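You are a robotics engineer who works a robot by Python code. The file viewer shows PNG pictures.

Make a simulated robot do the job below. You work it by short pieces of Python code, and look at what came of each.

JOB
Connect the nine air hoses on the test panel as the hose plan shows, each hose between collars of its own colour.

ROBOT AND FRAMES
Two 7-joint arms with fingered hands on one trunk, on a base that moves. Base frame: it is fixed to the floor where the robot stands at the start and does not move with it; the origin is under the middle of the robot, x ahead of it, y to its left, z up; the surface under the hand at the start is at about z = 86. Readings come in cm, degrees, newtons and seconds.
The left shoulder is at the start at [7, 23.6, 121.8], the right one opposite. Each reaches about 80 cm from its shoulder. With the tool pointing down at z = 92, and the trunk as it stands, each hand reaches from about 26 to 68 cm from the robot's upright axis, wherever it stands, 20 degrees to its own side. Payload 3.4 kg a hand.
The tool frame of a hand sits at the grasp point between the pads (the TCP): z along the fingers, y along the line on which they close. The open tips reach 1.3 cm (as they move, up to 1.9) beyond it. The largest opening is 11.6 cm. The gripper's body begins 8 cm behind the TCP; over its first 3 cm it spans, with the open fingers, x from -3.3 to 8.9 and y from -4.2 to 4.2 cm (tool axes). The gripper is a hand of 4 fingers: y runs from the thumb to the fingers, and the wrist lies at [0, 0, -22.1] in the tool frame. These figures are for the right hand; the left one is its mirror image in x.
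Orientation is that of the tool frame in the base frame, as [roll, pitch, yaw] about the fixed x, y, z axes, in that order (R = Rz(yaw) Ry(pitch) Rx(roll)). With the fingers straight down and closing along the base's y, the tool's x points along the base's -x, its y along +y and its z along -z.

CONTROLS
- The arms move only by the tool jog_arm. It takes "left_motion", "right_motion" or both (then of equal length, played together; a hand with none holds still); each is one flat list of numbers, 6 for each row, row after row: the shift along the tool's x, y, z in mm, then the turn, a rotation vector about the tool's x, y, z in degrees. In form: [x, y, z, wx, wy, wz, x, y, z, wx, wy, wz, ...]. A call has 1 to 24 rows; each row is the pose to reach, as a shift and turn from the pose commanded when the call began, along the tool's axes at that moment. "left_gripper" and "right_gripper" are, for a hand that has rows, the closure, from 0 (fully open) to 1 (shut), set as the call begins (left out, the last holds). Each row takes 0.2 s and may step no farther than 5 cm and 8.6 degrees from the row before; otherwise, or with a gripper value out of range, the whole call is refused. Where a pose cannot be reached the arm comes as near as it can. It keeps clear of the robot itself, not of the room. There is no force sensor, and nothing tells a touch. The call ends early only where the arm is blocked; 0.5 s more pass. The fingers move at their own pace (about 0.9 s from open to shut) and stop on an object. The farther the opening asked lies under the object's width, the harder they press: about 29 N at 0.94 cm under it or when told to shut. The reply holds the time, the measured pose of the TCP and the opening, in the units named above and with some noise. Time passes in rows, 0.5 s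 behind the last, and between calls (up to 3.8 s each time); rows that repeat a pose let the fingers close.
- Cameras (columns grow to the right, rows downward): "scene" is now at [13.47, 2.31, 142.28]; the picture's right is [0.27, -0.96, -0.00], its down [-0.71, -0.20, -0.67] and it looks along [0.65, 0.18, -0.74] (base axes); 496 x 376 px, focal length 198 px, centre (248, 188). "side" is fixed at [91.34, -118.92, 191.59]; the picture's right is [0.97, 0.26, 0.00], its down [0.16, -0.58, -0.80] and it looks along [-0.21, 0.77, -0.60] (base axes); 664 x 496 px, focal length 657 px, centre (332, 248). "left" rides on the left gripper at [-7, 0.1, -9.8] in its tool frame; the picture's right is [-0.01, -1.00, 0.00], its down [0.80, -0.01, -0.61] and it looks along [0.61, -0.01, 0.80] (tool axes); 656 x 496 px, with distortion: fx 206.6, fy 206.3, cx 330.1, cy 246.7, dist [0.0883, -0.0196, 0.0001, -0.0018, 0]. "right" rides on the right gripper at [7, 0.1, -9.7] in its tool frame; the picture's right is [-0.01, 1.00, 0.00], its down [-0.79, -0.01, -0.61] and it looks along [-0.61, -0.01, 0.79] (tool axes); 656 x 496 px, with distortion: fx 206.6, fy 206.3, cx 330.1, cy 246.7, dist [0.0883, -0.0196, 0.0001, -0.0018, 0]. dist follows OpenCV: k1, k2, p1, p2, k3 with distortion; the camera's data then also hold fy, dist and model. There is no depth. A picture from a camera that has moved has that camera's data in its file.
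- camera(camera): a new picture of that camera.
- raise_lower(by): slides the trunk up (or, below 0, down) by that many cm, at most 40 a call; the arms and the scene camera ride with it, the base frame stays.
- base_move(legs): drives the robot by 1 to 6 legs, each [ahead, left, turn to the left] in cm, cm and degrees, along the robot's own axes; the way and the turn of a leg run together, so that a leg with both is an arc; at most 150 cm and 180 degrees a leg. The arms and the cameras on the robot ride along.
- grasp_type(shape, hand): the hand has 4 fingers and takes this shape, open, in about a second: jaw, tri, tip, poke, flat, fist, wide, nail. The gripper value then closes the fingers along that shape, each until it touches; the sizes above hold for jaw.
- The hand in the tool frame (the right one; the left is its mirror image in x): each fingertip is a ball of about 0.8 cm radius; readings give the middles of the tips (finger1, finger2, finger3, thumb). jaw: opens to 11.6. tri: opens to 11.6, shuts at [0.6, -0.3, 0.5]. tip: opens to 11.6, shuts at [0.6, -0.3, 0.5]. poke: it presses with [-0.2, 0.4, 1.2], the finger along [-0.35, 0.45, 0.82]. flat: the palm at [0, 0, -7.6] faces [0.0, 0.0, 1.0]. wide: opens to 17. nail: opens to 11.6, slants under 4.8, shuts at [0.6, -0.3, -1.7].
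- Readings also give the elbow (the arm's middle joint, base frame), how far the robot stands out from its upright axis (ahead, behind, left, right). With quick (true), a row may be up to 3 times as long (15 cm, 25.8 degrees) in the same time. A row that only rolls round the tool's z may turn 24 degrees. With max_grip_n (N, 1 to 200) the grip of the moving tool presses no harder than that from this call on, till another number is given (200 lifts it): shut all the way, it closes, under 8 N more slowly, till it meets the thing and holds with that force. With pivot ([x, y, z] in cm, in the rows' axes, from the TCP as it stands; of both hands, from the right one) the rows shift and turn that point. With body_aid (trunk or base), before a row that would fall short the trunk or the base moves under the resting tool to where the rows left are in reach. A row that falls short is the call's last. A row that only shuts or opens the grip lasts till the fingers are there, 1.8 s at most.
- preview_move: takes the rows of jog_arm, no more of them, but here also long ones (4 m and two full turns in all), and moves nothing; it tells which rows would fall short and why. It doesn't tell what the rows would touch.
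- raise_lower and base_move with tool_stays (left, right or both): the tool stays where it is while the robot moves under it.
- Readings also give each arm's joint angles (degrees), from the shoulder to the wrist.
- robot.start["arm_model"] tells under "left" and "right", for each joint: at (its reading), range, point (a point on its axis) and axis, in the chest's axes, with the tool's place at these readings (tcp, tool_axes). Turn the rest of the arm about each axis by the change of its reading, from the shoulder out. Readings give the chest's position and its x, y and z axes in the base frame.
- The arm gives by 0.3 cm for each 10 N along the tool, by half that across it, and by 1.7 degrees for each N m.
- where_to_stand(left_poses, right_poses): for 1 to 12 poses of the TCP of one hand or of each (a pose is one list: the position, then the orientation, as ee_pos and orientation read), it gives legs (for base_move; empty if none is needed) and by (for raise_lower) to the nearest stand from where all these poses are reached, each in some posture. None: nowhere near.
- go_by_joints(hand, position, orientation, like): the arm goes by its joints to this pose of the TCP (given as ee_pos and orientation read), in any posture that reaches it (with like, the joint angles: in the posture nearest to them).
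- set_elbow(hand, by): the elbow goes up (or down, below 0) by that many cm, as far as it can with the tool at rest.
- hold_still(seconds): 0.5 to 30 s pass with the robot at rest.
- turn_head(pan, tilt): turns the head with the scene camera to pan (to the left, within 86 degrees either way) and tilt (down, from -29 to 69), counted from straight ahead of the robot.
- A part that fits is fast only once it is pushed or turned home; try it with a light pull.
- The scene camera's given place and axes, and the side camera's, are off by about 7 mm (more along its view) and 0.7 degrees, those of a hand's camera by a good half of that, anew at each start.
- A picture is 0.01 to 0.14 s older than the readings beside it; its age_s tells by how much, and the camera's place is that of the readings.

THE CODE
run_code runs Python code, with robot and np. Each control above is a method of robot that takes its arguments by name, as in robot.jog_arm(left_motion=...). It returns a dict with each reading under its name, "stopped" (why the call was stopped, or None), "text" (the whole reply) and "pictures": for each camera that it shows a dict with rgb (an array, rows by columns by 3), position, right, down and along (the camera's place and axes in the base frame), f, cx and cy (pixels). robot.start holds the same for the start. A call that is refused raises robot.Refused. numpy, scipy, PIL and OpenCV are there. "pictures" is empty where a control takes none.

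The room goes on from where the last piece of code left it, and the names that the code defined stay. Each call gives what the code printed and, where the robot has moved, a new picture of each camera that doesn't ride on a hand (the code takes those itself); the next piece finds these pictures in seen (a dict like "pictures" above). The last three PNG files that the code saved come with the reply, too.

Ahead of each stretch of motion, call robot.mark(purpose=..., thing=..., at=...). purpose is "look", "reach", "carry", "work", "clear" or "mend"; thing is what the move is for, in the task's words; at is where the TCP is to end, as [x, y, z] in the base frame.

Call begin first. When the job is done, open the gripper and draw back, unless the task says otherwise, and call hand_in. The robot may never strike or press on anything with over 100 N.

Request:
begin()

```text
The code runs in /workdir/runs/start0.
time_s: 0.0
left_ee_pos: [35.17, 21.52, 132.7]
left_orientation: [180.0, 0.0, 179.9]
left_width: 11.6
left_shape: jaw
left_fingertips: [[-1.95, 6.63, 0.46], [1.87, 6.57, 0.48], [1.89, -6.65, 0.51], [-1.99, -6.59, 0.51]]
left_joint angles: [-6.5, 143.4, 44.2, 95.0, -31.5, 105.1, -50.9]
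left_elbow: [11.83, 38.6, 144.73]
right_ee_pos: [45.25, -13.95, 133.22]
right_orientation: [-180.0, 0.0, -180.0]
right_width: 11.6
right_shape: jaw
right_fingertips: [[1.93, 6.61, 0.5], [-1.86, 6.66, 0.5], [-2.01, -6.64, 0.46], [1.83, -6.56, 0.47]]
right_joint angles: [138.2, 23.2, -101.6, 65.3, -52.0, 115.2, 136.2]
right_elbow: [25.05, -31.94, 140.98]
trunk travel left (down, up): [-72.5, 21.5]
robot x, y, heading: [0.05, 0.15, 0.1]
stands out: [50.4, 26.3, 46.1, 38.9]
chest position: [0.24, 0.01, 121.81]
chest axes: [[1.0, 0.0, -0.0022], [0.0, 1.0, -0.0003], [0.0022, 0.0003, 1.0]]
head pan, tilt: [15.5, 47.6]
at 0 s; pictures: scene, side
```

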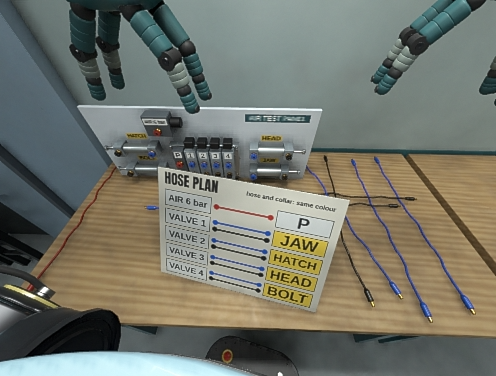

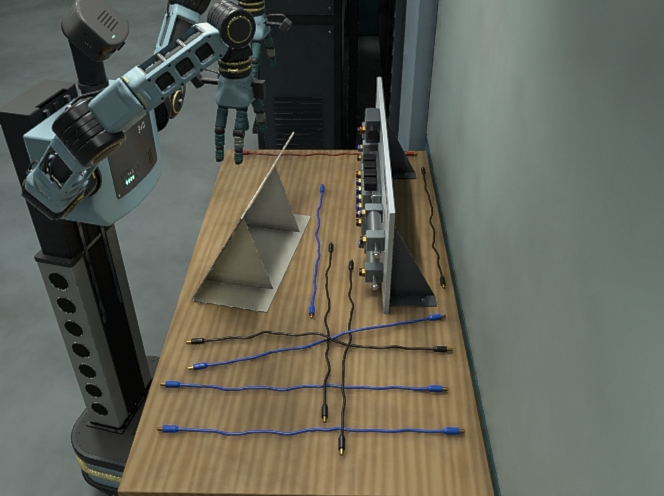

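```python
import numpy as np, cv2, json
from PIL import Image
print(robot.start.keys())
print(robot.start['text'] if 'text' in robot.start else '')
def save(p,name,s=2,crop=None):
    im=p['rgb'] if isinstance(p,dict) else p
    if crop is not None:
        x0,y0,x1,y1=crop; im=im[y0:y1,x0:x1]
    im=cv2.resize(np.ascontiguousarray(im),None,fx=s,fy=s,interpolation=cv2.INTER_CUBIC)
    Image.fromarray(im).save(name)
P0={}
for c in ['scene','side','left','right']:
    r=robot.camera(camera=c); P0[c]=r['pictures'][c]
    print(c,{k:v for k,v in P0[c].items() if k!='rgb'})
save(P0['scene'],'scene.png',3)
save(P0['left'],'left.png',2)
save(P0['right'],'right.png',2)
print(robot.start['arm_model'])
```

```text
dict_keys(['stopped', 'text', 'time_s', 'left_ee_pos', 'left_orientation', 'left_width', 'left_shape', 'left_fingertips', 'left_joint angles', 'left_elbow', 'right_ee_pos', 'right_orientation', 'right_width', 'right_shape', 'right_fingertips', 'right_joint angles', 'right_elbow', 'trunk travel left (down, up)', 'robot x, y, heading', 'stands out', 'chest position', 'chest axes', 'head pan, tilt', 'pictures', 'arm_model'])
time_s: 0.0
left_ee_pos: [35.17, 21.52, 132.7]
left_orientation: [180.0, 0.0, 179.9]
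left_width: 11.6
left_shape: jaw
left_fingertips: [[-1.95, 6.63, 0.46], [1.87, 6.57, 0.48], [1.89, -6.65, 0.51], [-1.99, -6.59, 0.51]]
left_joint angles: [-6.5, 143.4, 44.2, 95.0, -31.5, 105.1, -50.9]
left_elbow: [11.83, 38.6, 144.73]
right_ee_pos: [45.25, -13.95, 133.22]
right_orientation: [-180.0, 0.0, -180.0]
right_width: 11.6
right_shape: jaw
right_fingertips: [[1.93, 6.61, 0.5], [-1.86, 6.66, 0.5], [-2.01, -6.64, 0.46], [1.83, -6.56, 0.47]]
right_joint angles: [138.2, 23.2, -101.6, 65.3, -52.0, 115.2, 136.2]
right_elbow: [25.05, -31.94, 140.98]
trunk travel left (down, up): [-72.5, 21.5]
robot x, y, heading: [0.05, 0.15, 0.1]
stands out: [50.4, 26.3, 46.1, 38.9]
chest position: [0.24, 0.01, 121.81]
chest axes: [[1.0, 0.0, -0.0022], [0.0, 1.0, -0.0003], [0.0022, 0.0003, 1.0]]
head pan, tilt: [15.5, 47.6]
scene {'position': array([ 13.47,   2.31, 142.28]), 'right': array([ 2.670e-01, -9.637e-01, -3.000e-04]), 'down': array([-0.7136, -0.1975, -0.6722]), 'along': array([ 0.6477,  0.1796, -0.7404]), 'f': 198.3, 'cx': 248.0, 'cy': 188.0, 'age_s': 0.097}
side {'position': array([  91.34, -118.92,  191.59]), 'right': array([0.9658, 0.2591, 0.    ]), 'down': array([ 0.1555, -0.5798, -0.7998]), 'along': array([-0.2072,  0.7725, -0.6003]), 'f': 656.8, 'cx': 332.0, 'cy': 248.0, 'age_s': 0.077}
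left {'position': array([ 42.05,  21.71, 142.41]), 'right': array([ 0.0088, -1.    , -0.0013]), 'down': array([-0.7938, -0.0078,  0.6081]), 'along': array([-0.6081, -0.0043, -0.7938]), 'f': 206.6, 'cx': 330.1, 'cy': 246.7, 'fy': 206.3, 'dist': array([ 0.0883, -0.0196,  0.0001, -0.0018,  0.    ]), 'model': 'radial', 'age_s': 0.072}
right {'position': array([ 38.43, -13.92, 143.03]), 'right': array([ 0.0094,  1.    , -0.001 ]), 'down': array([ 0.7953, -0.0068,  0.6062]), 'along': array([ 0.6062, -0.0065, -0.7954]), 'f': 206.6, 'cx': 330.1, 'cy': 246.7, 'fy': 206.3, 'dist': array([ 0.0883, -0.0196,  0.0001, -0.0018,  0.    ]), 'model': 'radial', 'age_s': 0.068}
{'left': {'at': [-6.48, 143.41, 44.17, 94.96, -31.48, 105.1, -50.87], 'range': [[-66.0, 170.0], [-23.0, 147.0], [-147.0, 147.0], [2.0, 144.0], [-164.0, 164.0], [-115.0, 115.0], [-172.0, 172.0]], 'point': [[6.73, 16.88, 0.03], [6.73, 23.57, 0.03], [7.46, 28.46, 6.58], [11.34, 38.26, 22.82], [19.04, 33.91, 27.73], [34.49, 21.34, 33.16], [34.51, 21.34, 27.66]], 'axis': [[0.0, -1.0, -0.0003], [0.9939, 0.0, -0.1106], [-0.0888, -0.5959, -0.7982], [0.6453, 0.576, -0.5018], [-0.7483, 0.609, -0.263], [0.6308, 0.776, 0.0024], [-0.0035, -0.0002, 1.0]], 'slides': [False, False, False, False, False, False, False], 'tcp': [34.56, 21.35, 11.02], 'tool_axes': [[-1.0, -0.0004, -0.0035], [-0.0004, 1.0, 0.0002], [0.0035, 0.0002, -1.0]]}, 'right': {'at': [138.19, 23.18, -101.58, 65.29, -51.96, 115.16, 136.22], 'range': [[-66.0, 170.0], [-23.0, 147.0], [-147.0, 147.0], [2.0, 144.0], [-164.0, 164.0], [-115.0, 115.0], [-172.0, 172.0]], 'point': [[6.73, -16.96, 0.02], [6.73, -23.65, 0.02], [11.75, -26.88, 5.65], [24.62, -31.84, 19.23], [31.79, -27.6, 24.99], [44.68, -14.12, 33.81], [44.7, -14.11, 28.31]], 'axis': [[0.0, -1.0, -0.0003], [0.7468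, 0.0002, -0.665], [0.6113, -0.3939, 0.6864], [-0.679, 0.1843, 0.7106], [0.6248, 0.6534, 0.4275], [-0.722, 0.6919, -0.0022], [0.0034, 0.0004, -1.0]], 'slides': [False, False, False, False, False, False, False], 'tcp': [44.76, -14.11, 11.67], 'tool_axes': [[-1.0, 0.0, -0.0034], [0.0, 1.0, 0.0004], [0.0034, 0.0004, -1.0]]}}
at 0 s; pictures: scene.png, left.png, right.png
```

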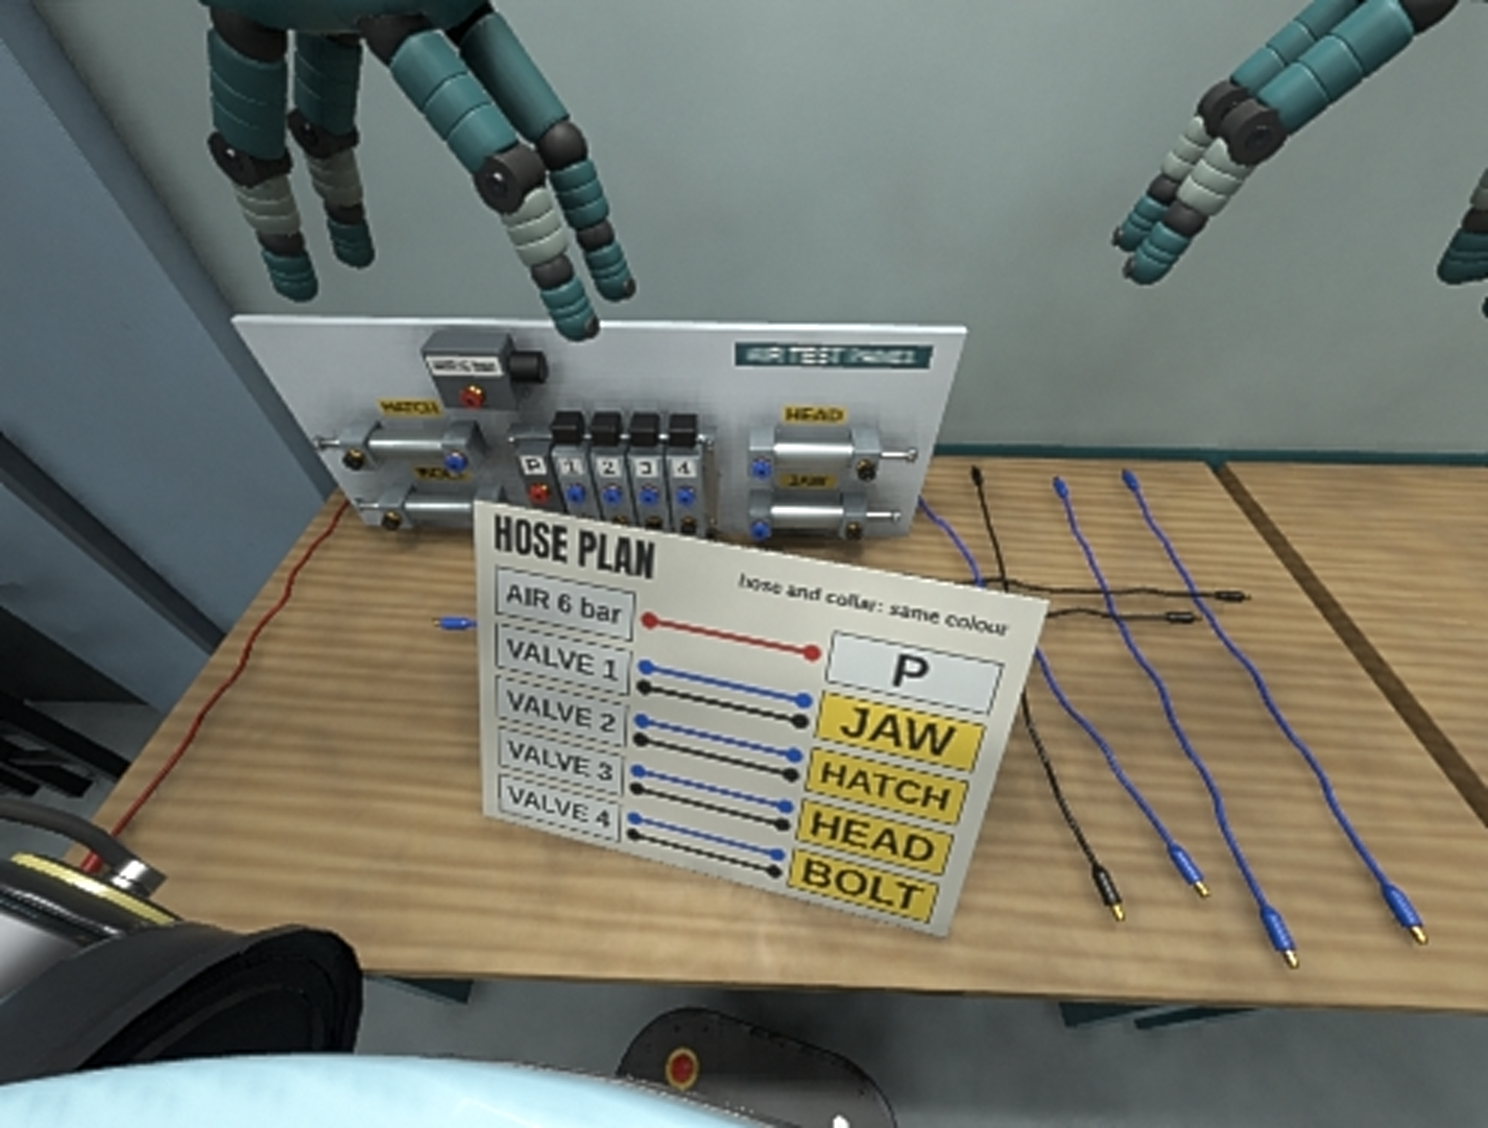

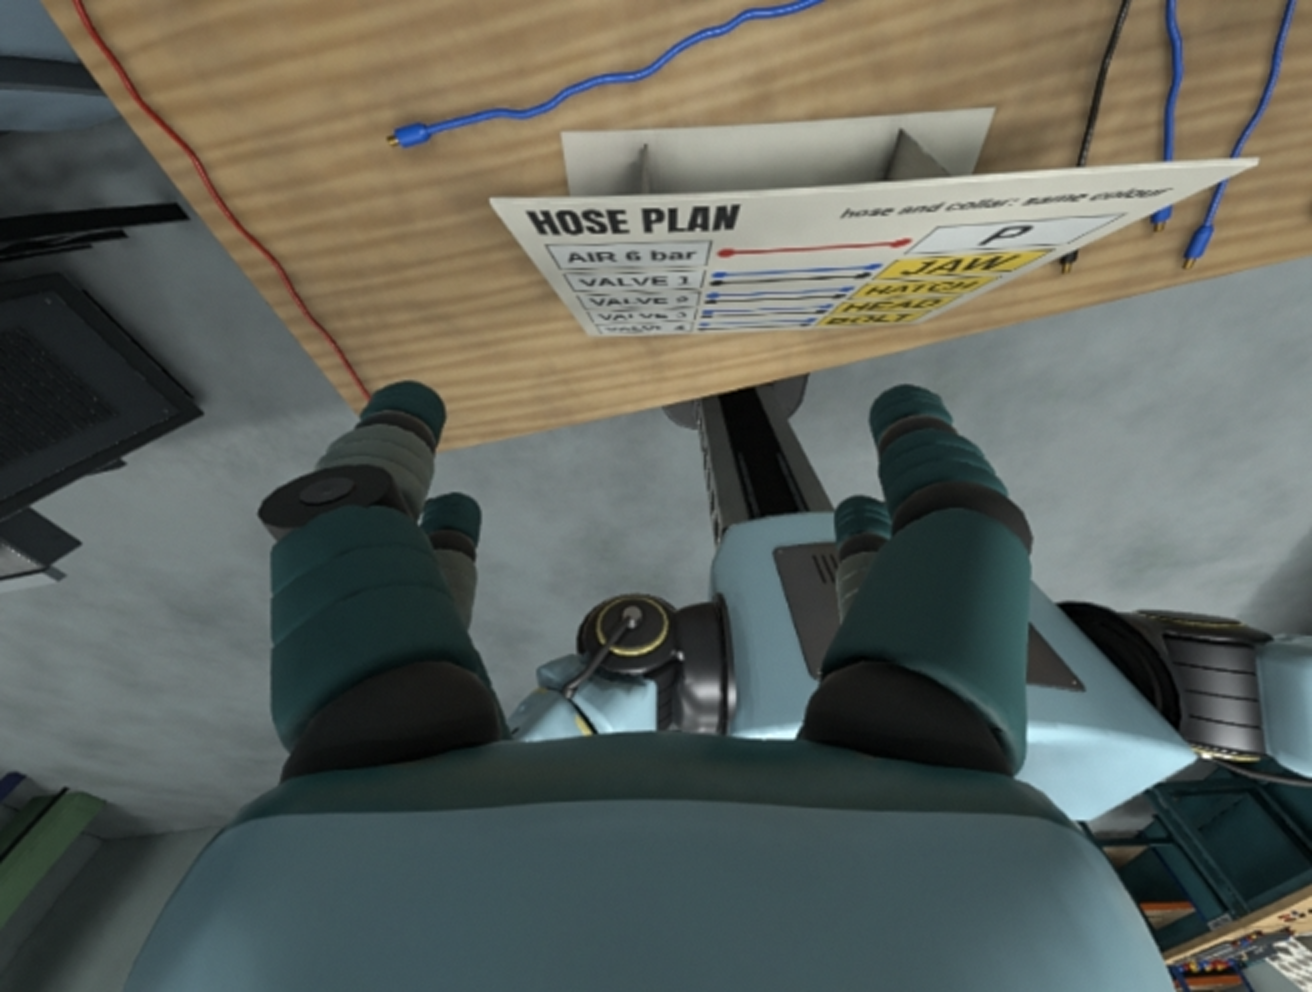

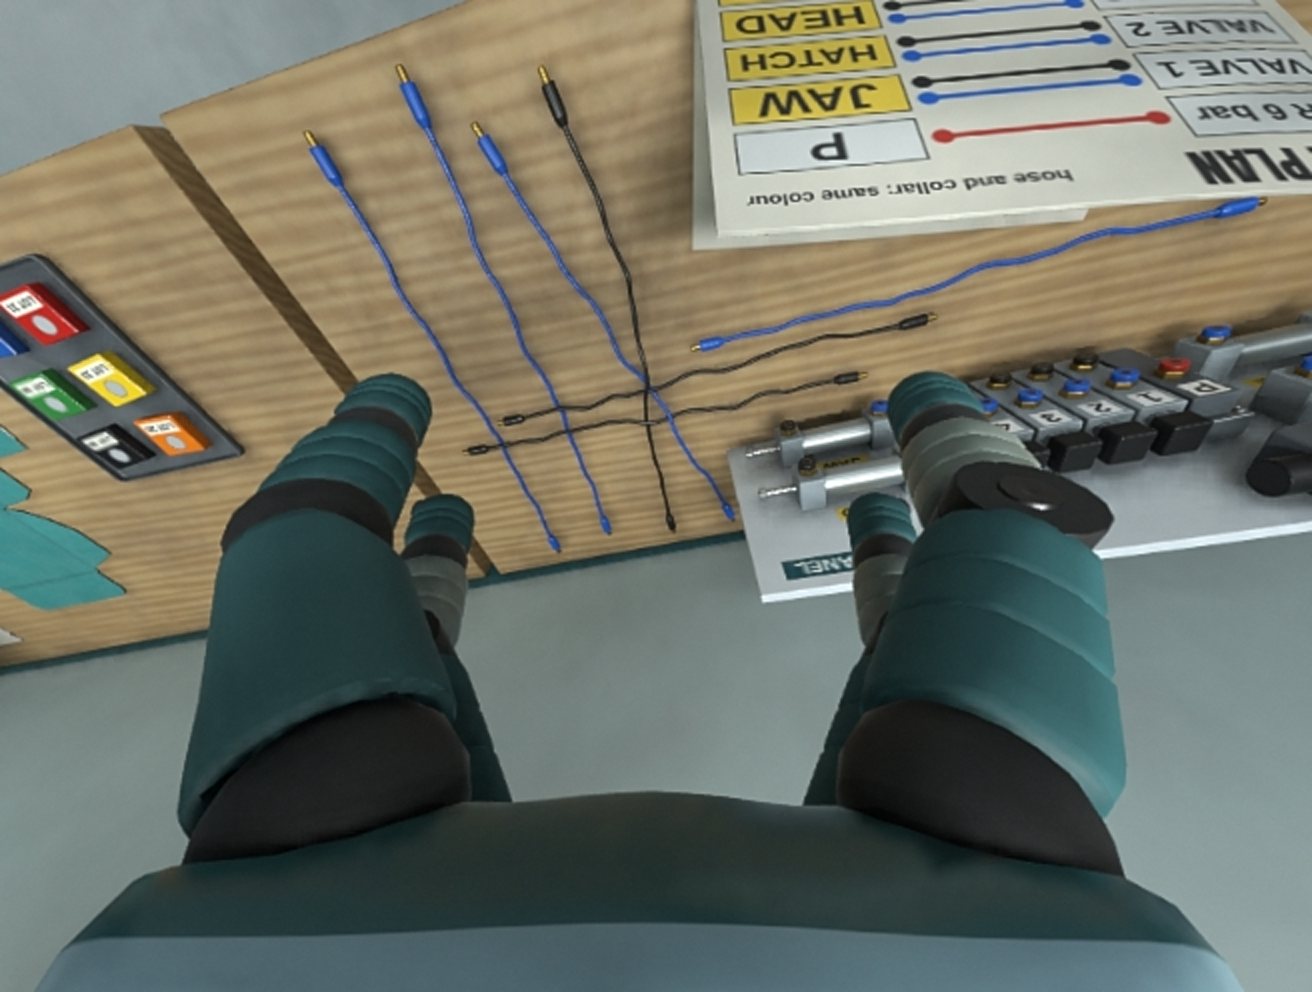

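```python
save(P0['side'],'a.png',4,(140,60,480,330))
save(P0['side'],'b.png',4,(140,260,480,480))
save(P0['scene'],'c.png',6,(70,90,330,220))
```

```text
at 0 s; pictures: a.png, b.png, c.png
```

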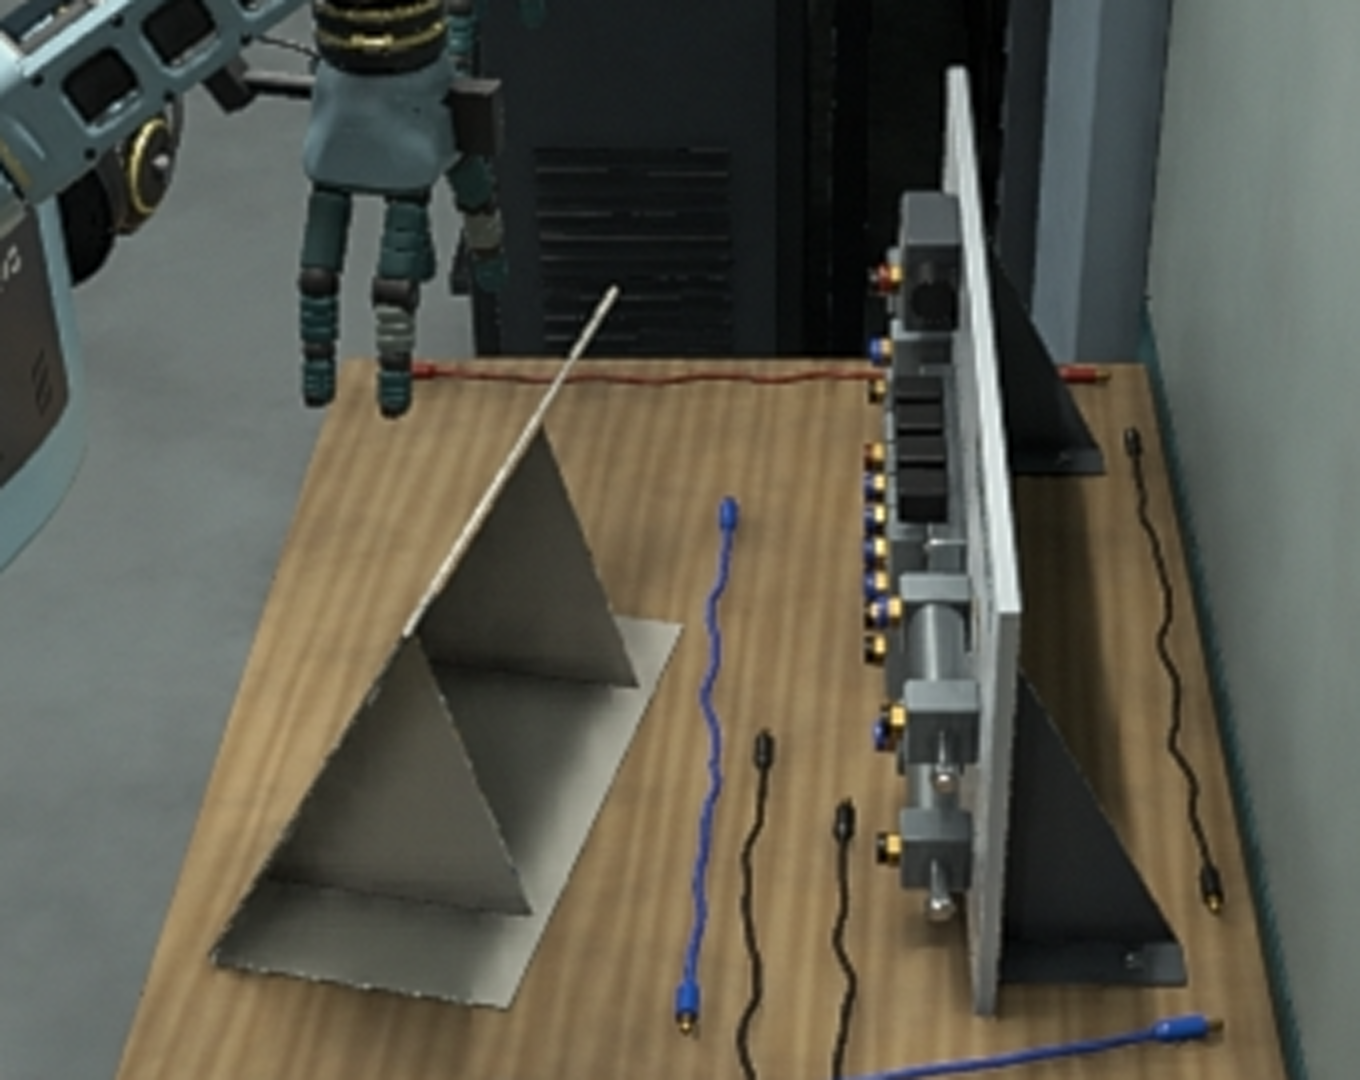

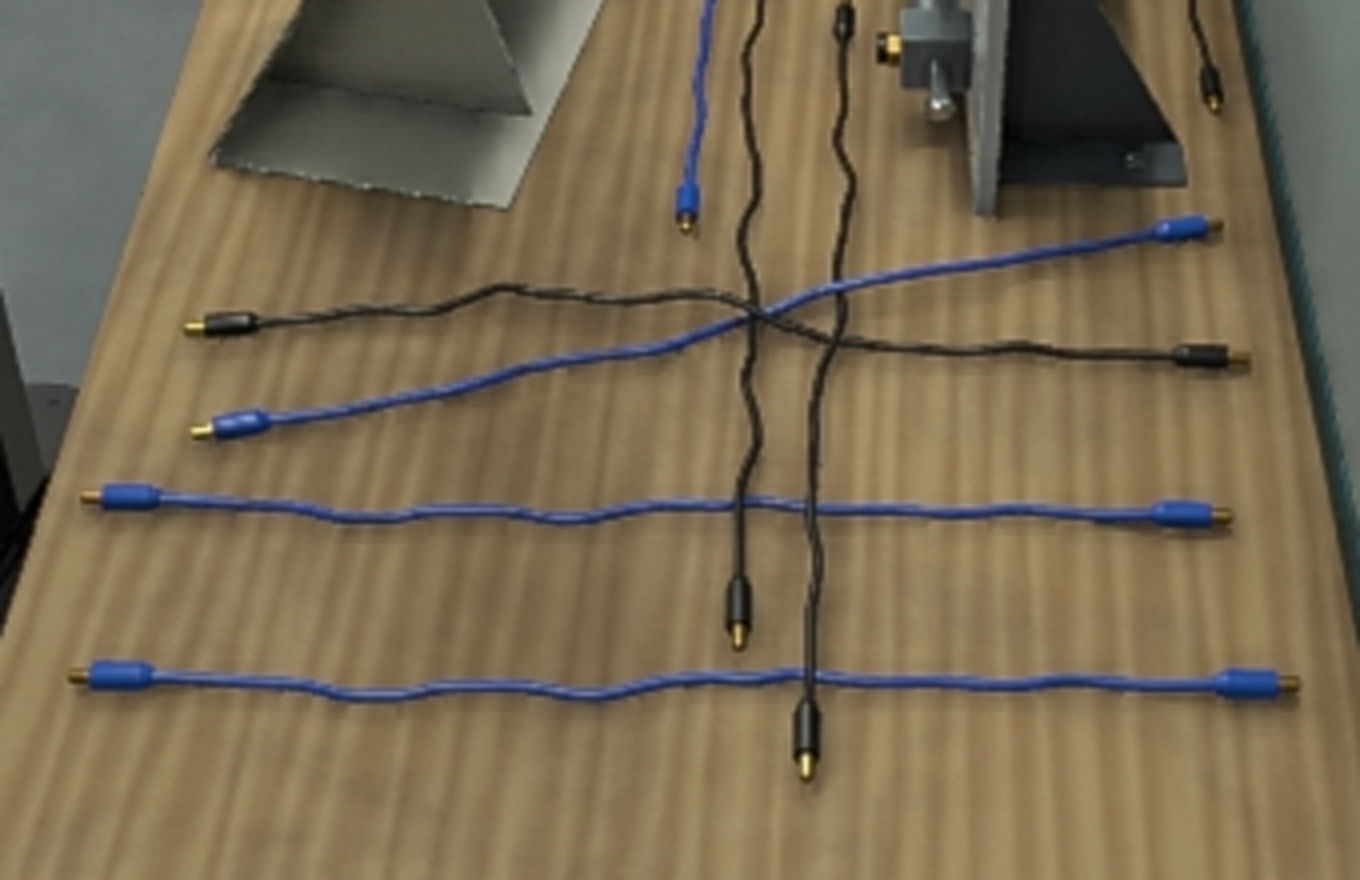

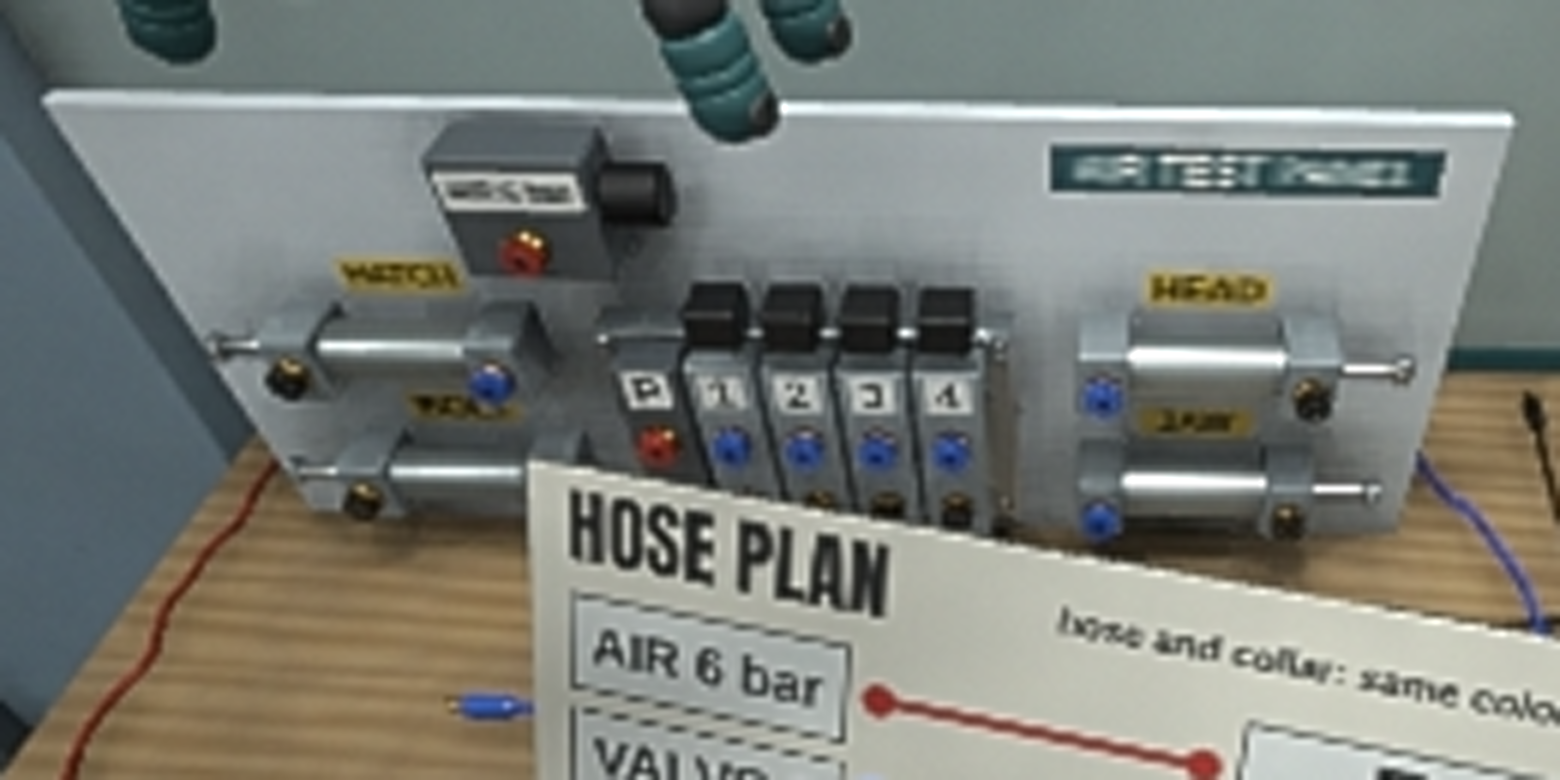

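```python
from scipy.spatial.transform import Rotation as Rot
from scipy.optimize import least_squares
np.set_printoptions(precision=2,suppress=True,linewidth=160)
def Kof(p): return np.array([[p['f'],0,p['cx']],[0,p.get('fy',p['f']),p['cy']],[0,0,1.]])
def Rof(p): return np.array([p['right'],p['down'],p['along']]).T
def ray(p,u,v):
    if 'dist' in p:
        x,y=cv2.undistortPointsIter(np.array([[[u,v]]],float),Kof(p),np.array(p['dist'],float),None,None,(3,100,1e-9))[0,0]
    else: x,y=(u-p['cx'])/p['f'],(v-p['cy'])/p['f']
    d=Rof(p)@np.array([x,y,1.]); return np.array(p['position'],float),d/np.linalg.norm(d)
def proj(p,X):
    X=np.atleast_2d(np.array(X,float)); c=(X-p['position'])@Rof(p)
    x,y=c[:,0]/c[:,2],c[:,1]/c[:,2]
    if 'dist' in p:
        k1,k2,p1,p2,k3=p['dist']; r2=x*x+y*y; s=1+k1*r2+k2*r2*r2
        x,y=x*s+2*p1*x*y+p2*(r2+2*x*x), y*s+p1*(r2+2*y*y)+2*p2*x*y
    o=np.stack([p['f']*x+p['cx'],p.get('fy',p['f'])*y+p['cy']],1)
    return o[0] if len(o)==1 else o
def onz(p,u,v,z):
    o,d=ray(p,u,v); return o+d*(z-o[2])/d[2]
def tri(obs):
    A=np.zeros((3,3));b=np.zeros(3);rs=[]
    for p,u,v in obs:
        o,d=ray(p,u,v); M=np.eye(3)-np.outer(d,d); A+=M;b+=M@o; rs.append((o,M))
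    X=np.linalg.solve(A,b); return X,[round(float(np.linalg.norm(M@(X-o))),2) for o,M in rs]
S,D,L,R=P0['scene'],P0['side'],P0['left'],P0['right']
a=lambda x,y:(D,140+x/4,60+y/4); b=lambda x,y:(D,140+x/4,260+y/4); s3=lambda x,y:(S,x/3,y/3); c6=lambda x,y:(S,70+x/6,90+y/6)
r2=lambda x,y:(R,x/2,y/2); l2=lambda x,y:(L,x/2,y/2)
pts={
'blueD near tip':[b(70,676),s3(1423,942),r2(308,132)],
'blueD far tip':[b(1300,684),s3(1127,470),r2(557,551)],
'blueC near tip':[b(82,497),s3(1294,966),r2(400,66),l2(1188,268)],
'blueC far tip':[b(1232,516),s3(1058,476),r2(608,534)],
'blueB near tip':[b(192,432),s3(1205,895),r2(475,124),l2(1159,231)],
'blueB far tip':[b(1222,225),r2(732,521)],
'blackD near':[b(184,328),s3(1120,919),r2(542,66),l2(1067,273)],
'blackD far':[b(1250,359),s3(975,466),r2(672,532)],
'blackA right':[b(739,648),s3(1200,618),r2(499,422)],
'blackB right':[b(806,780),s3(1250,597),r2(463,452)],
'blackA left':[a(765,730),r2(937,316)],
'blackB left':[a(845,798),r2(867,376)],
'blueA right':[a(686,1032),r2(692,349)],
'blueA left':[a(730,495),r2(1266,201),l2(388,141),s3(434,623)],
'sign TL':[a(616,288),s3(476,500),l2(491,198)],
'sign TR':[a(408,634),s3(1048,601),l2(1258,159),r2(718,237)],
'sign BR':[a(213,960),s3(946,936)],
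'sign BL':[s3(485,815),l2(590,336)],
'sign base back R':[a(510,1007),l2(995,108),r2(694,249)],
'sign base back L':[a(683,625),l2(562,132),r2(1087,217)],
'panel TL':[a(948,68),c6(45,100)],
'panel TR':[a(1000,612),c6(1512,127),r2(762,598)],
'panel BR':[a(977,1012),c6(1397,530),r2(727,450)],
'air':[a(872,280),c6(522,260)],
'P':[a(868,457),c6(655,450),r2(1173,364)],
'V1b':[a(868,486),c6(730,450),r2(1124,374)],
'V2b':[a(868,516),c6(802,452),r2(1076,384)],
'HEADk':[a(880,720),c6(1313,405),r2(808,465)],
'JAWk':[a(878,850),c6(1286,522),r2(789,427)],
}
for k,o in pts.items():
    X,e=tri(o); print(k,X,e)
for k,o in dict(redn=a(405,370),redf=a(1110,375),blackC_l=a(1132,425),blackC_r=a(1215,912),tl=a(347,360),tr=a(1143,362),wall=b(1340,560),front=b(0,640)).items(): print(k,onz(*o,86.6))
```

```text
blueD near tip [ 37.04 -48.63  85.82] [0.16, 0.67, 0.63]
blueD far tip [ 95.45 -34.03  86.35] [0.07, 0.31, 0.24]
blueC near tip [ 32.24 -37.96  86.07] [0.38, 0.81, 0.47, 0.51]
blueC far tip [ 91.07 -24.06  86.35] [0.28, 0.37, 0.12]
blueB near tip [ 35.9  -32.28  86.09] [0.37, 0.78, 0.39, 0.49]
blueB far tip [87.81 -1.64 86.14] [0.38, 0.38]
blackD near [ 32.02 -25.03  86.09] [0.49, 0.78, 0.48, 0.55]
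blackD far [ 90.66 -12.28  86.17] [0.31, 0.22, 0.12]
blackA right [ 68.44 -38.52  85.85] [0.19, 0.48, 0.3]
blackB right [ 73.59 -45.21  85.95] [0.18, 0.52, 0.35]
blackA left [53.88 21.23 84.94] [0.43, 0.43]
blackB left [61.2  14.49 85.66] [0.51, 0.51]
blueA right [57.27 -9.89 85.37] [0.19, 0.19]
blueA left [43.36 48.45 86.57] [0.72, 0.86, 0.48, 0.52]
sign TL [ 40.62  31.31 111.74] [0.31, 0.38, 0.44]
sign TR [ 42.02 -10.48 111.78] [0.36, 0.27, 0.3, 0.22]
sign BR [ 27.62 -11.13  85.28] [0.24, 0.24]
sign BL [25.6  30.26 87.56] [0.4, 0.4]
sign base back R [ 45.97 -10.36  85.27] [0.34, 0.41, 0.36]
sign base back L [44.36 32.09 85.23] [0.61, 0.45, 0.91]
panel TL [ 55.56  66.71 114.54] [0.26, 0.26]
panel TR [ 73.49  -3.79 114.36] [0.47, 0.21, 0.63]
panel BR [73.5 -3.8 85.7] [0.33, 0.3, 0.27]
air [ 55.79  41.83 109.31] [0.43, 0.43]
P [56.49 38.8  97.37] [0.67, 0.22, 0.71]
V1b [57.44 34.59 97.52] [0.61, 0.25, 0.67]
V2b [58.4  30.57 97.54] [0.52, 0.22, 0.58]
HEADk [ 65.8    3.05 101.12] [0.59, 0.1, 0.51]
JAWk [66.05  3.19 91.48] [0.81, 0.43, 0.44]
redn [12.54 59.17 86.6 ]
redf [68.9  73.41 86.6 ]
blackC_l [71.9 65.7 86.6]
blackC_r [85.94  7.47 86.6 ]
tl [ 7.26 59.53 86.6 ]
tr [71.19 76.32 86.6 ]
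wall [ 96.56 -26.05  86.6 ]
front [ 33.15 -48.27  86.6 ]
at 0 s; pictures: none, as the robot has not moved
```

```python
save(P0['side'],'a.png',3,(0,0,300,496))
save(P0['right'],'b.png',6,(220,140,460,290))
save(P0['side'],'c.png',10,(350,150,460,330))
ang=np.radians(14.27); U=np.array([np.cos(ang),np.sin(ang),0]);V=np.array([-np.sin(ang),np.cos(ang),0]);Z=np.array([0,0,1.])
TB=np.array([U,V,Z])
def T(X): return np.array(X)@TB.T
def B(t): return np.array(t,float)@TB
def onplane(p,u,v,n,dd):
    o,d=ray(p,u,v); return o+d*(dd-n@o)/(n@d)
for k,o in pts.items(): print(k,T(tri(o)[0]))
```

```text
blueD near tip [ 23.91 -56.26  85.82]
blueD far tip [ 84.11 -56.51  86.35]
blueC near tip [ 21.89 -44.74  86.07]
blueC far tip [ 82.33 -45.76  86.35]
blueB near tip [ 26.84 -40.13  86.09]
blueB far tip [ 84.7  -23.24  86.14]
blackD near [ 24.86 -32.15  86.09]
blackD far [ 84.84 -34.25  86.17]
blackA right [ 56.83 -54.2   85.85]
blackB right [ 60.17 -61.95  85.95]
blackA left [57.45  7.29 84.94]
blackB left [62.88 -1.05 85.66]
blueA right [ 53.06 -23.7   85.37]
blueA left [53.97 36.26 86.57]
sign TL [ 47.09  20.33 111.74]
sign TR [ 38.14 -20.51 111.78]
sign BR [ 24.02 -17.6   85.28]
sign BL [32.27 23.02 87.56]
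sign base back R [ 42.   -21.37  85.27]
sign base back L [50.9  20.17 85.23]
panel TL [ 70.29  50.96 114.54]
panel TR [ 70.29 -21.79 114.36]
panel BR [ 70.3 -21.8  85.7]
air [ 64.38  26.78 109.31]
P [64.31 23.67 97.37]
V1b [64.2  19.36 97.52]
V2b [64.13 15.23 97.54]
HEADk [ 64.53 -13.26 101.12]
JAWk [ 64.8  -13.19  91.48]
at 0 s; pictures: a.png, b.png, c.png
```

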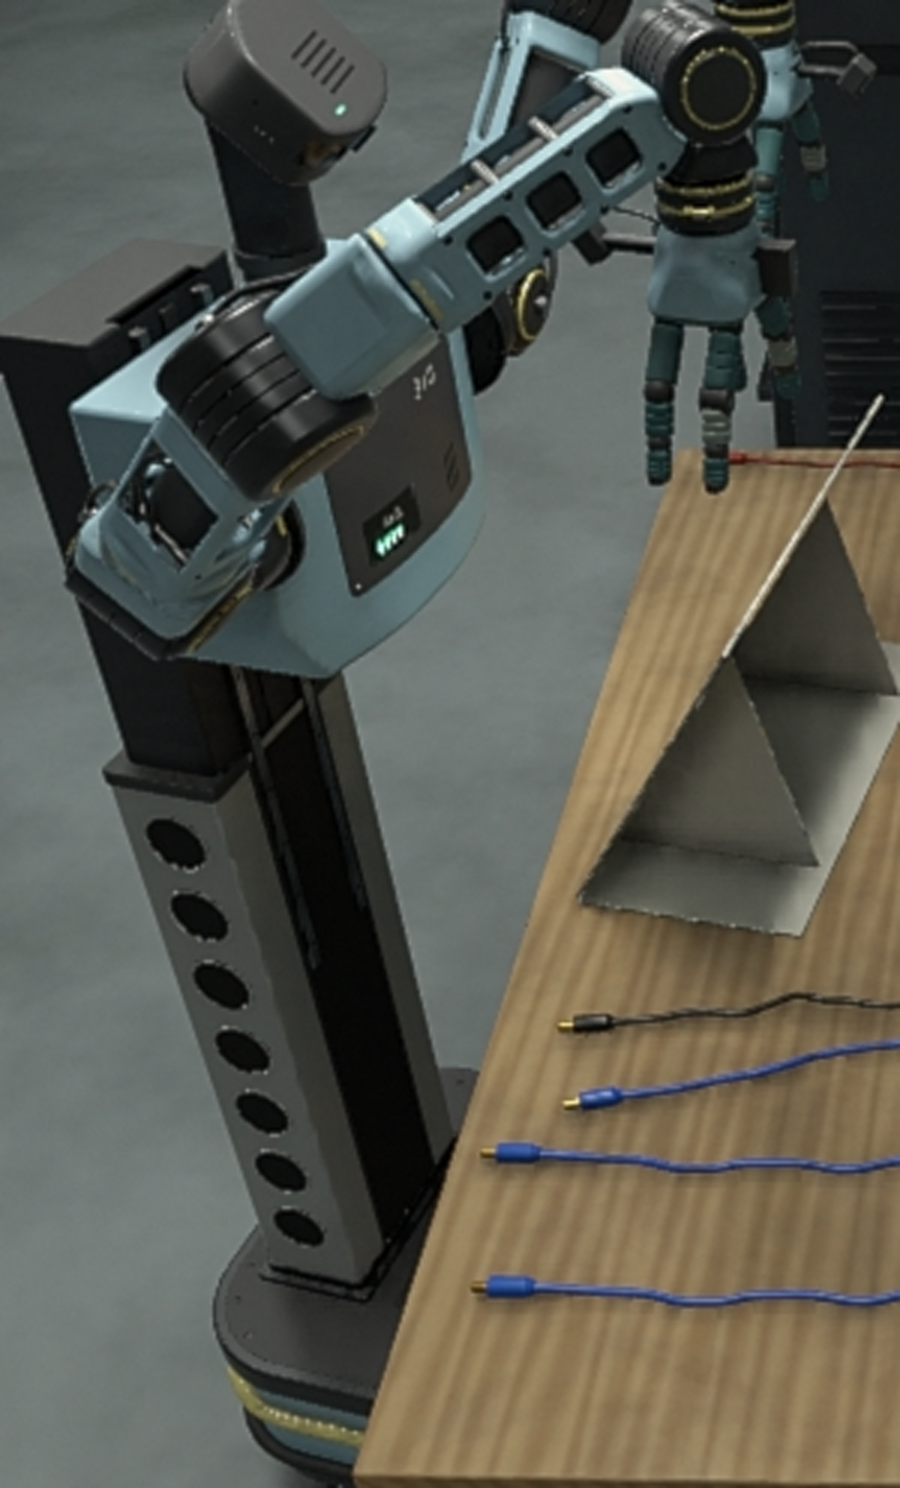

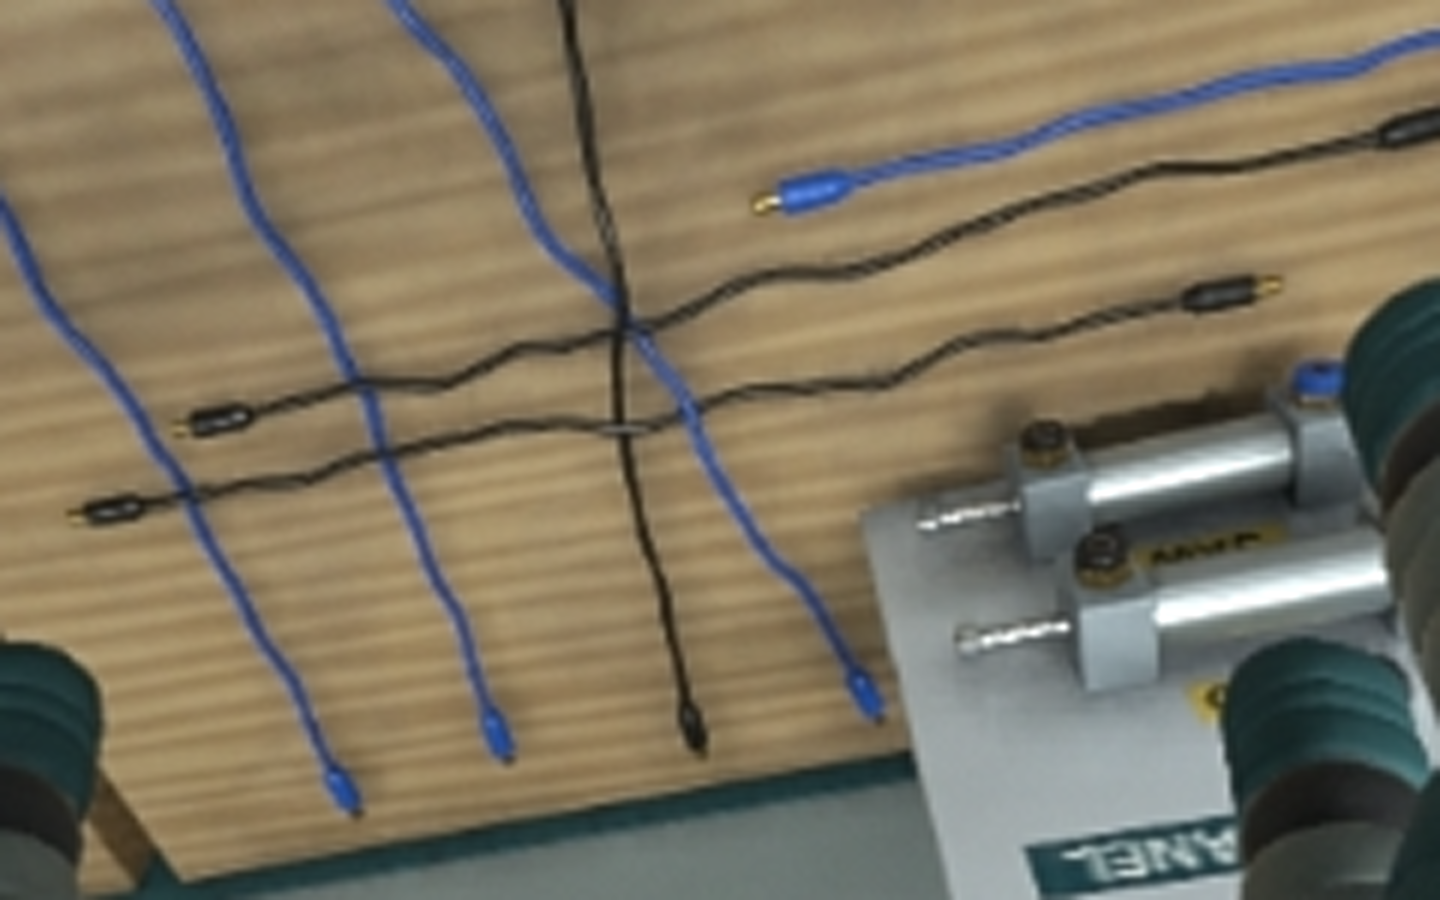

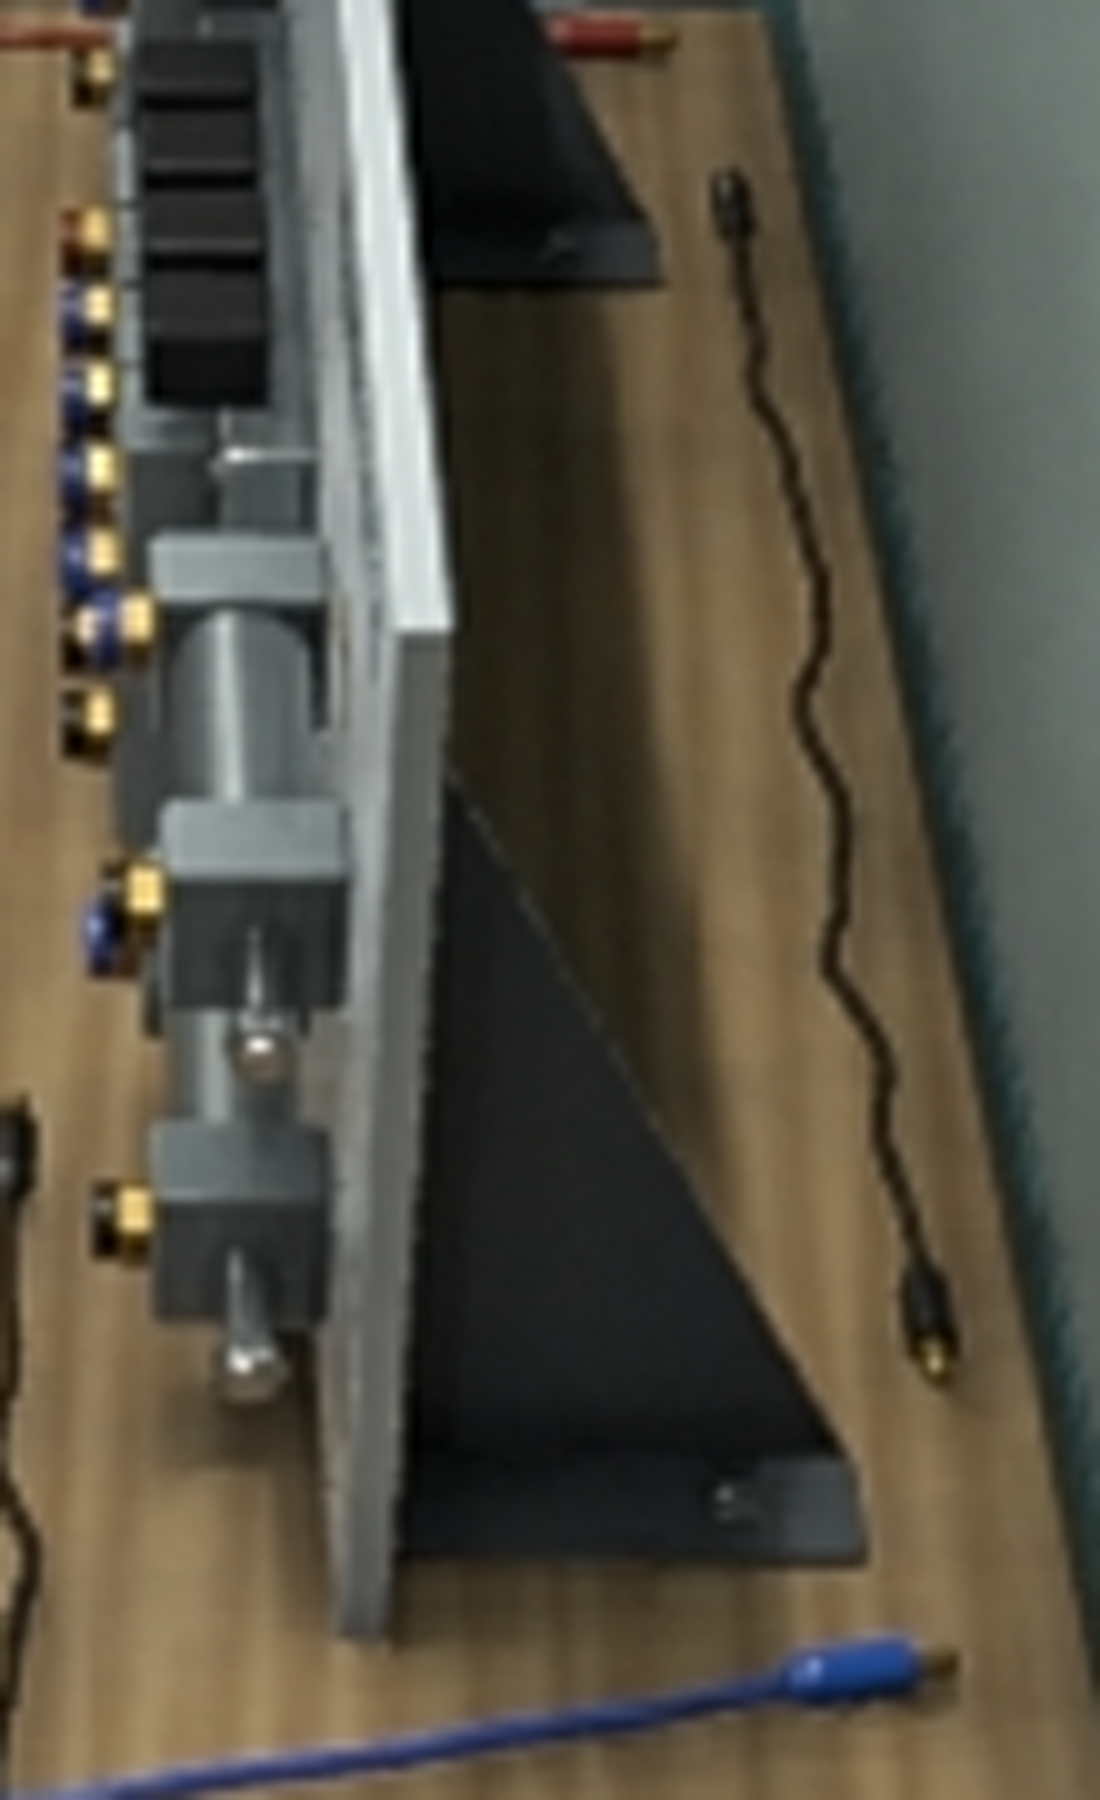

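```python
rs=[robot.camera(camera='right') for i in range(6)]
for r in rs: print(r['time_s'],r['right_ee_pos'],r['right_orientation'],r['pictures']['right']['position'],np.round(r['pictures']['right']['along'],4).tolist(),r['robot x, y, heading'])
Y=np.array([0,1.,0])
for nm,(x,y),yy in [('chest bot front R',(330,675),-12),('chest front L',(480,520),12),('col front R',(245,800),-9),('col front R low',(362,1285),-9),('col back R',(110,785),-9)]:
    print(nm,onplane(D,x/3,y/3,Y,yy))
print(tri([l2(715,535),(D,460/3,600/3)]))
print(onplane(L,700/2,400/2,Z,25),onplane(L,775/2,385/2,Z,25),onplane(L,665/2,405/2,Z,25),onplane(L,810/2,380/2,Z,25))
print(T(tri([(D,350+(340+0)/10,150+1640/10),(R,220+865/6,140+515/6)])[0]))
for nm,(x,y) in dict(foot_back=(865,1560),foot_back2=(855,1460),tip=(938,1380),rear=(918,1260),edge=(1030,1340),wallline=(1075,1340),edge2=(760,10)).items(): print(nm,T(onz(D,350+x/10,150+y/10,85.6 if nm not in('tip','rear') else 86.2)))
print(T(onz(R,220+600/6,140+815/6,85.5)),T(onz(R,220+600/6,140+843/6,85.5)))
```

```text
Traceback (most recent call last):
  File "code5", line 3, in <module>
    for r in rs: print(r['time_s'],r['right_ee_pos'],r['right_orientation'],r['pictures']['right']['position'],np.round(r['pictures']['right']['along'],4).tolist(),r['robot x, y, heading'])
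                       ~^^^^^^^^^^
KeyError: 'time_s'
at 0 s; pictures: none, as the robot has not moved
```

```python
print(rs[0].keys(), rs[0]['text'])
for r in rs: print(r['pictures']['right']['position'],np.round(r['pictures']['right']['along'],4).tolist())
Y=np.array([0,1.,0])
for nm,(x,y),yy in [('chest bot front R',(330,675),-12),('chest front L',(480,520),12),('col front R',(245,800),-9),('col front R low',(362,1285),-9),('col back R',(110,785),-9)]:
    print(nm,onplane(D,x/3,y/3,Y,yy))
print(onplane(L,700/2,400/2,Z,25),onplane(L,775/2,385/2,Z,25),onplane(L,665/2,405/2,Z,25),onplane(L,810/2,380/2,Z,25))
print(T(tri([(D,350+(340+0)/10,150+1640/10),(R,220+865/6,140+515/6)])[0]))
for nm,(x,y) in dict(foot_back=(865,1560),foot_back2=(855,1460),tip=(938,1380),rear=(918,1260),edge=(1030,1340),wallline=(1075,1340),edge2=(760,10)).items(): print(nm,T(onz(D,350+x/10,150+y/10,85.6 if nm not in('tip','rear') else 86.2)))
print(T(onz(R,220+600/6,140+815/6,85.5)),T(onz(R,220+600/6,140+843/6,85.5)))
r=robot.preview_move(right_motion=[0,0,10,0,0,0]); print(r)
```

```text
dict_keys(['stopped', 'text', 'taken', 'pictures']) taken
[ 38.43 -13.92 143.03] [0.6062, -0.0065, -0.7954]
[ 38.43 -13.92 143.03] [0.6062, -0.0065, -0.7954]
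[ 38.43 -13.92 143.03] [0.6062, -0.0065, -0.7954]
[ 38.43 -13.92 143.03] [0.6062, -0.0065, -0.7954]
[ 38.43 -13.92 143.03] [0.6062, -0.0065, -0.7954]
[ 38.43 -13.92 143.03] [0.6062, -0.0065, -0.7954]
chest bot front R [  9.61 -12.   104.82]
chest front L [ 10.16  12.   105.05]
col front R [-4.13 -9.   87.4 ]
col front R low [-7.24 -9.   21.53]
col back R [-17.61  -9.    86.28]
[-11.98   9.29  25.  ] [ -7.2  -12.48  25.  ] [-13.7   19.89  25.  ] [ -5.72 -22.31  25.  ]
[ 70.47 -21.55  85.16]
foot_back [ 82.81 -19.47  85.6 ]
foot_back2 [ 82.98 -15.82  85.6 ]
tip [ 85.24 -13.47  86.2 ]
rear [85.31 -8.8  86.2 ]
edge [ 87.88 -11.19  85.6 ]
wallline [ 89.01 -11.18  85.6 ]
edge2 [88.13 57.92 85.6 ]
[ 89.06 -41.71  85.5 ] [ 91.57 -42.45  85.5 ]
{'stopped': None, 'text': 'every row is in reach\nright fingertips at the last pose, as now bent (base frame): [[43.3, -7.5, 131.8], [47.1, -7.5, 131.8], [47.1, -20.7, 131.8], [43.3, -20.7, 131.8]]', 'every row is in reach': '', 'right fingertips at the last pose, as now bent (base frame)': [[43.3, -7.5, 131.8], [47.1, -7.5, 131.8], [47.1, -20.7, 131.8], [43.3, -20.7, 131.8]], 'pictures': {}}
at 0 s; pictures: scene, side
```

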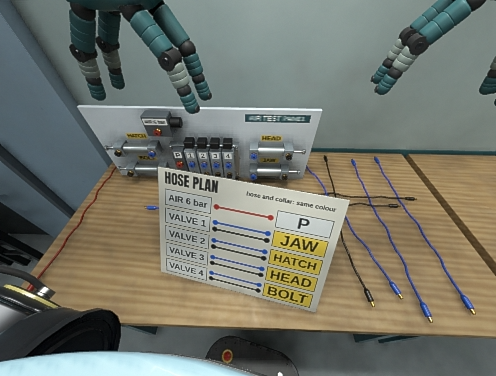

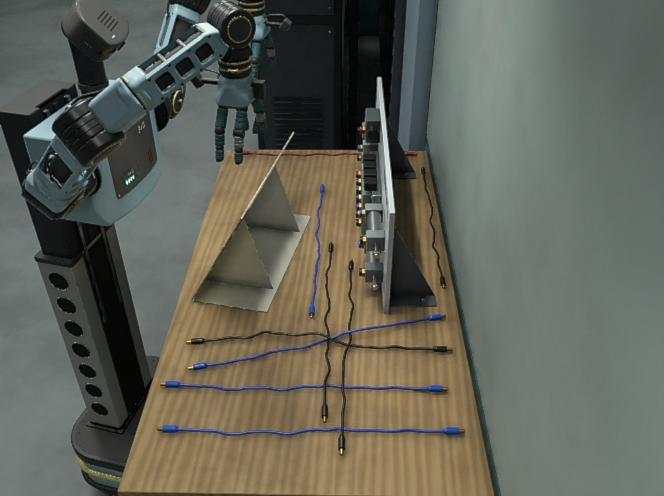

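```python
def avg(cam,n=6):
    ps=[robot.camera(camera=cam)['pictures'][cam] for i in range(n)]
    p=dict(ps[-1]); p['rgb']=np.mean([q['rgb'].astype(float) for q in ps],0).round().astype(np.uint8); p['var']=float(np.std([q['rgb'].astype(float) for q in ps],0).mean()); return p
Da=avg('side');Ra=avg('right'); print(Da['var'],Ra['var'])
def gam(im,g=0.7): return (255*(im/255.)**g).astype(np.uint8)
save(gam(Da['rgb']),'a.png',14,(305,315,375,360))
save(gam(Ra['rgb']),'b.png',14,(295,175,360,230))
save(gam(Da['rgb']),'c.png',12,(305,370,375,440))
```

```text
0.6624128317689182 3.79966542340182
at 0 s; pictures: a.png, b.png, c.png
```

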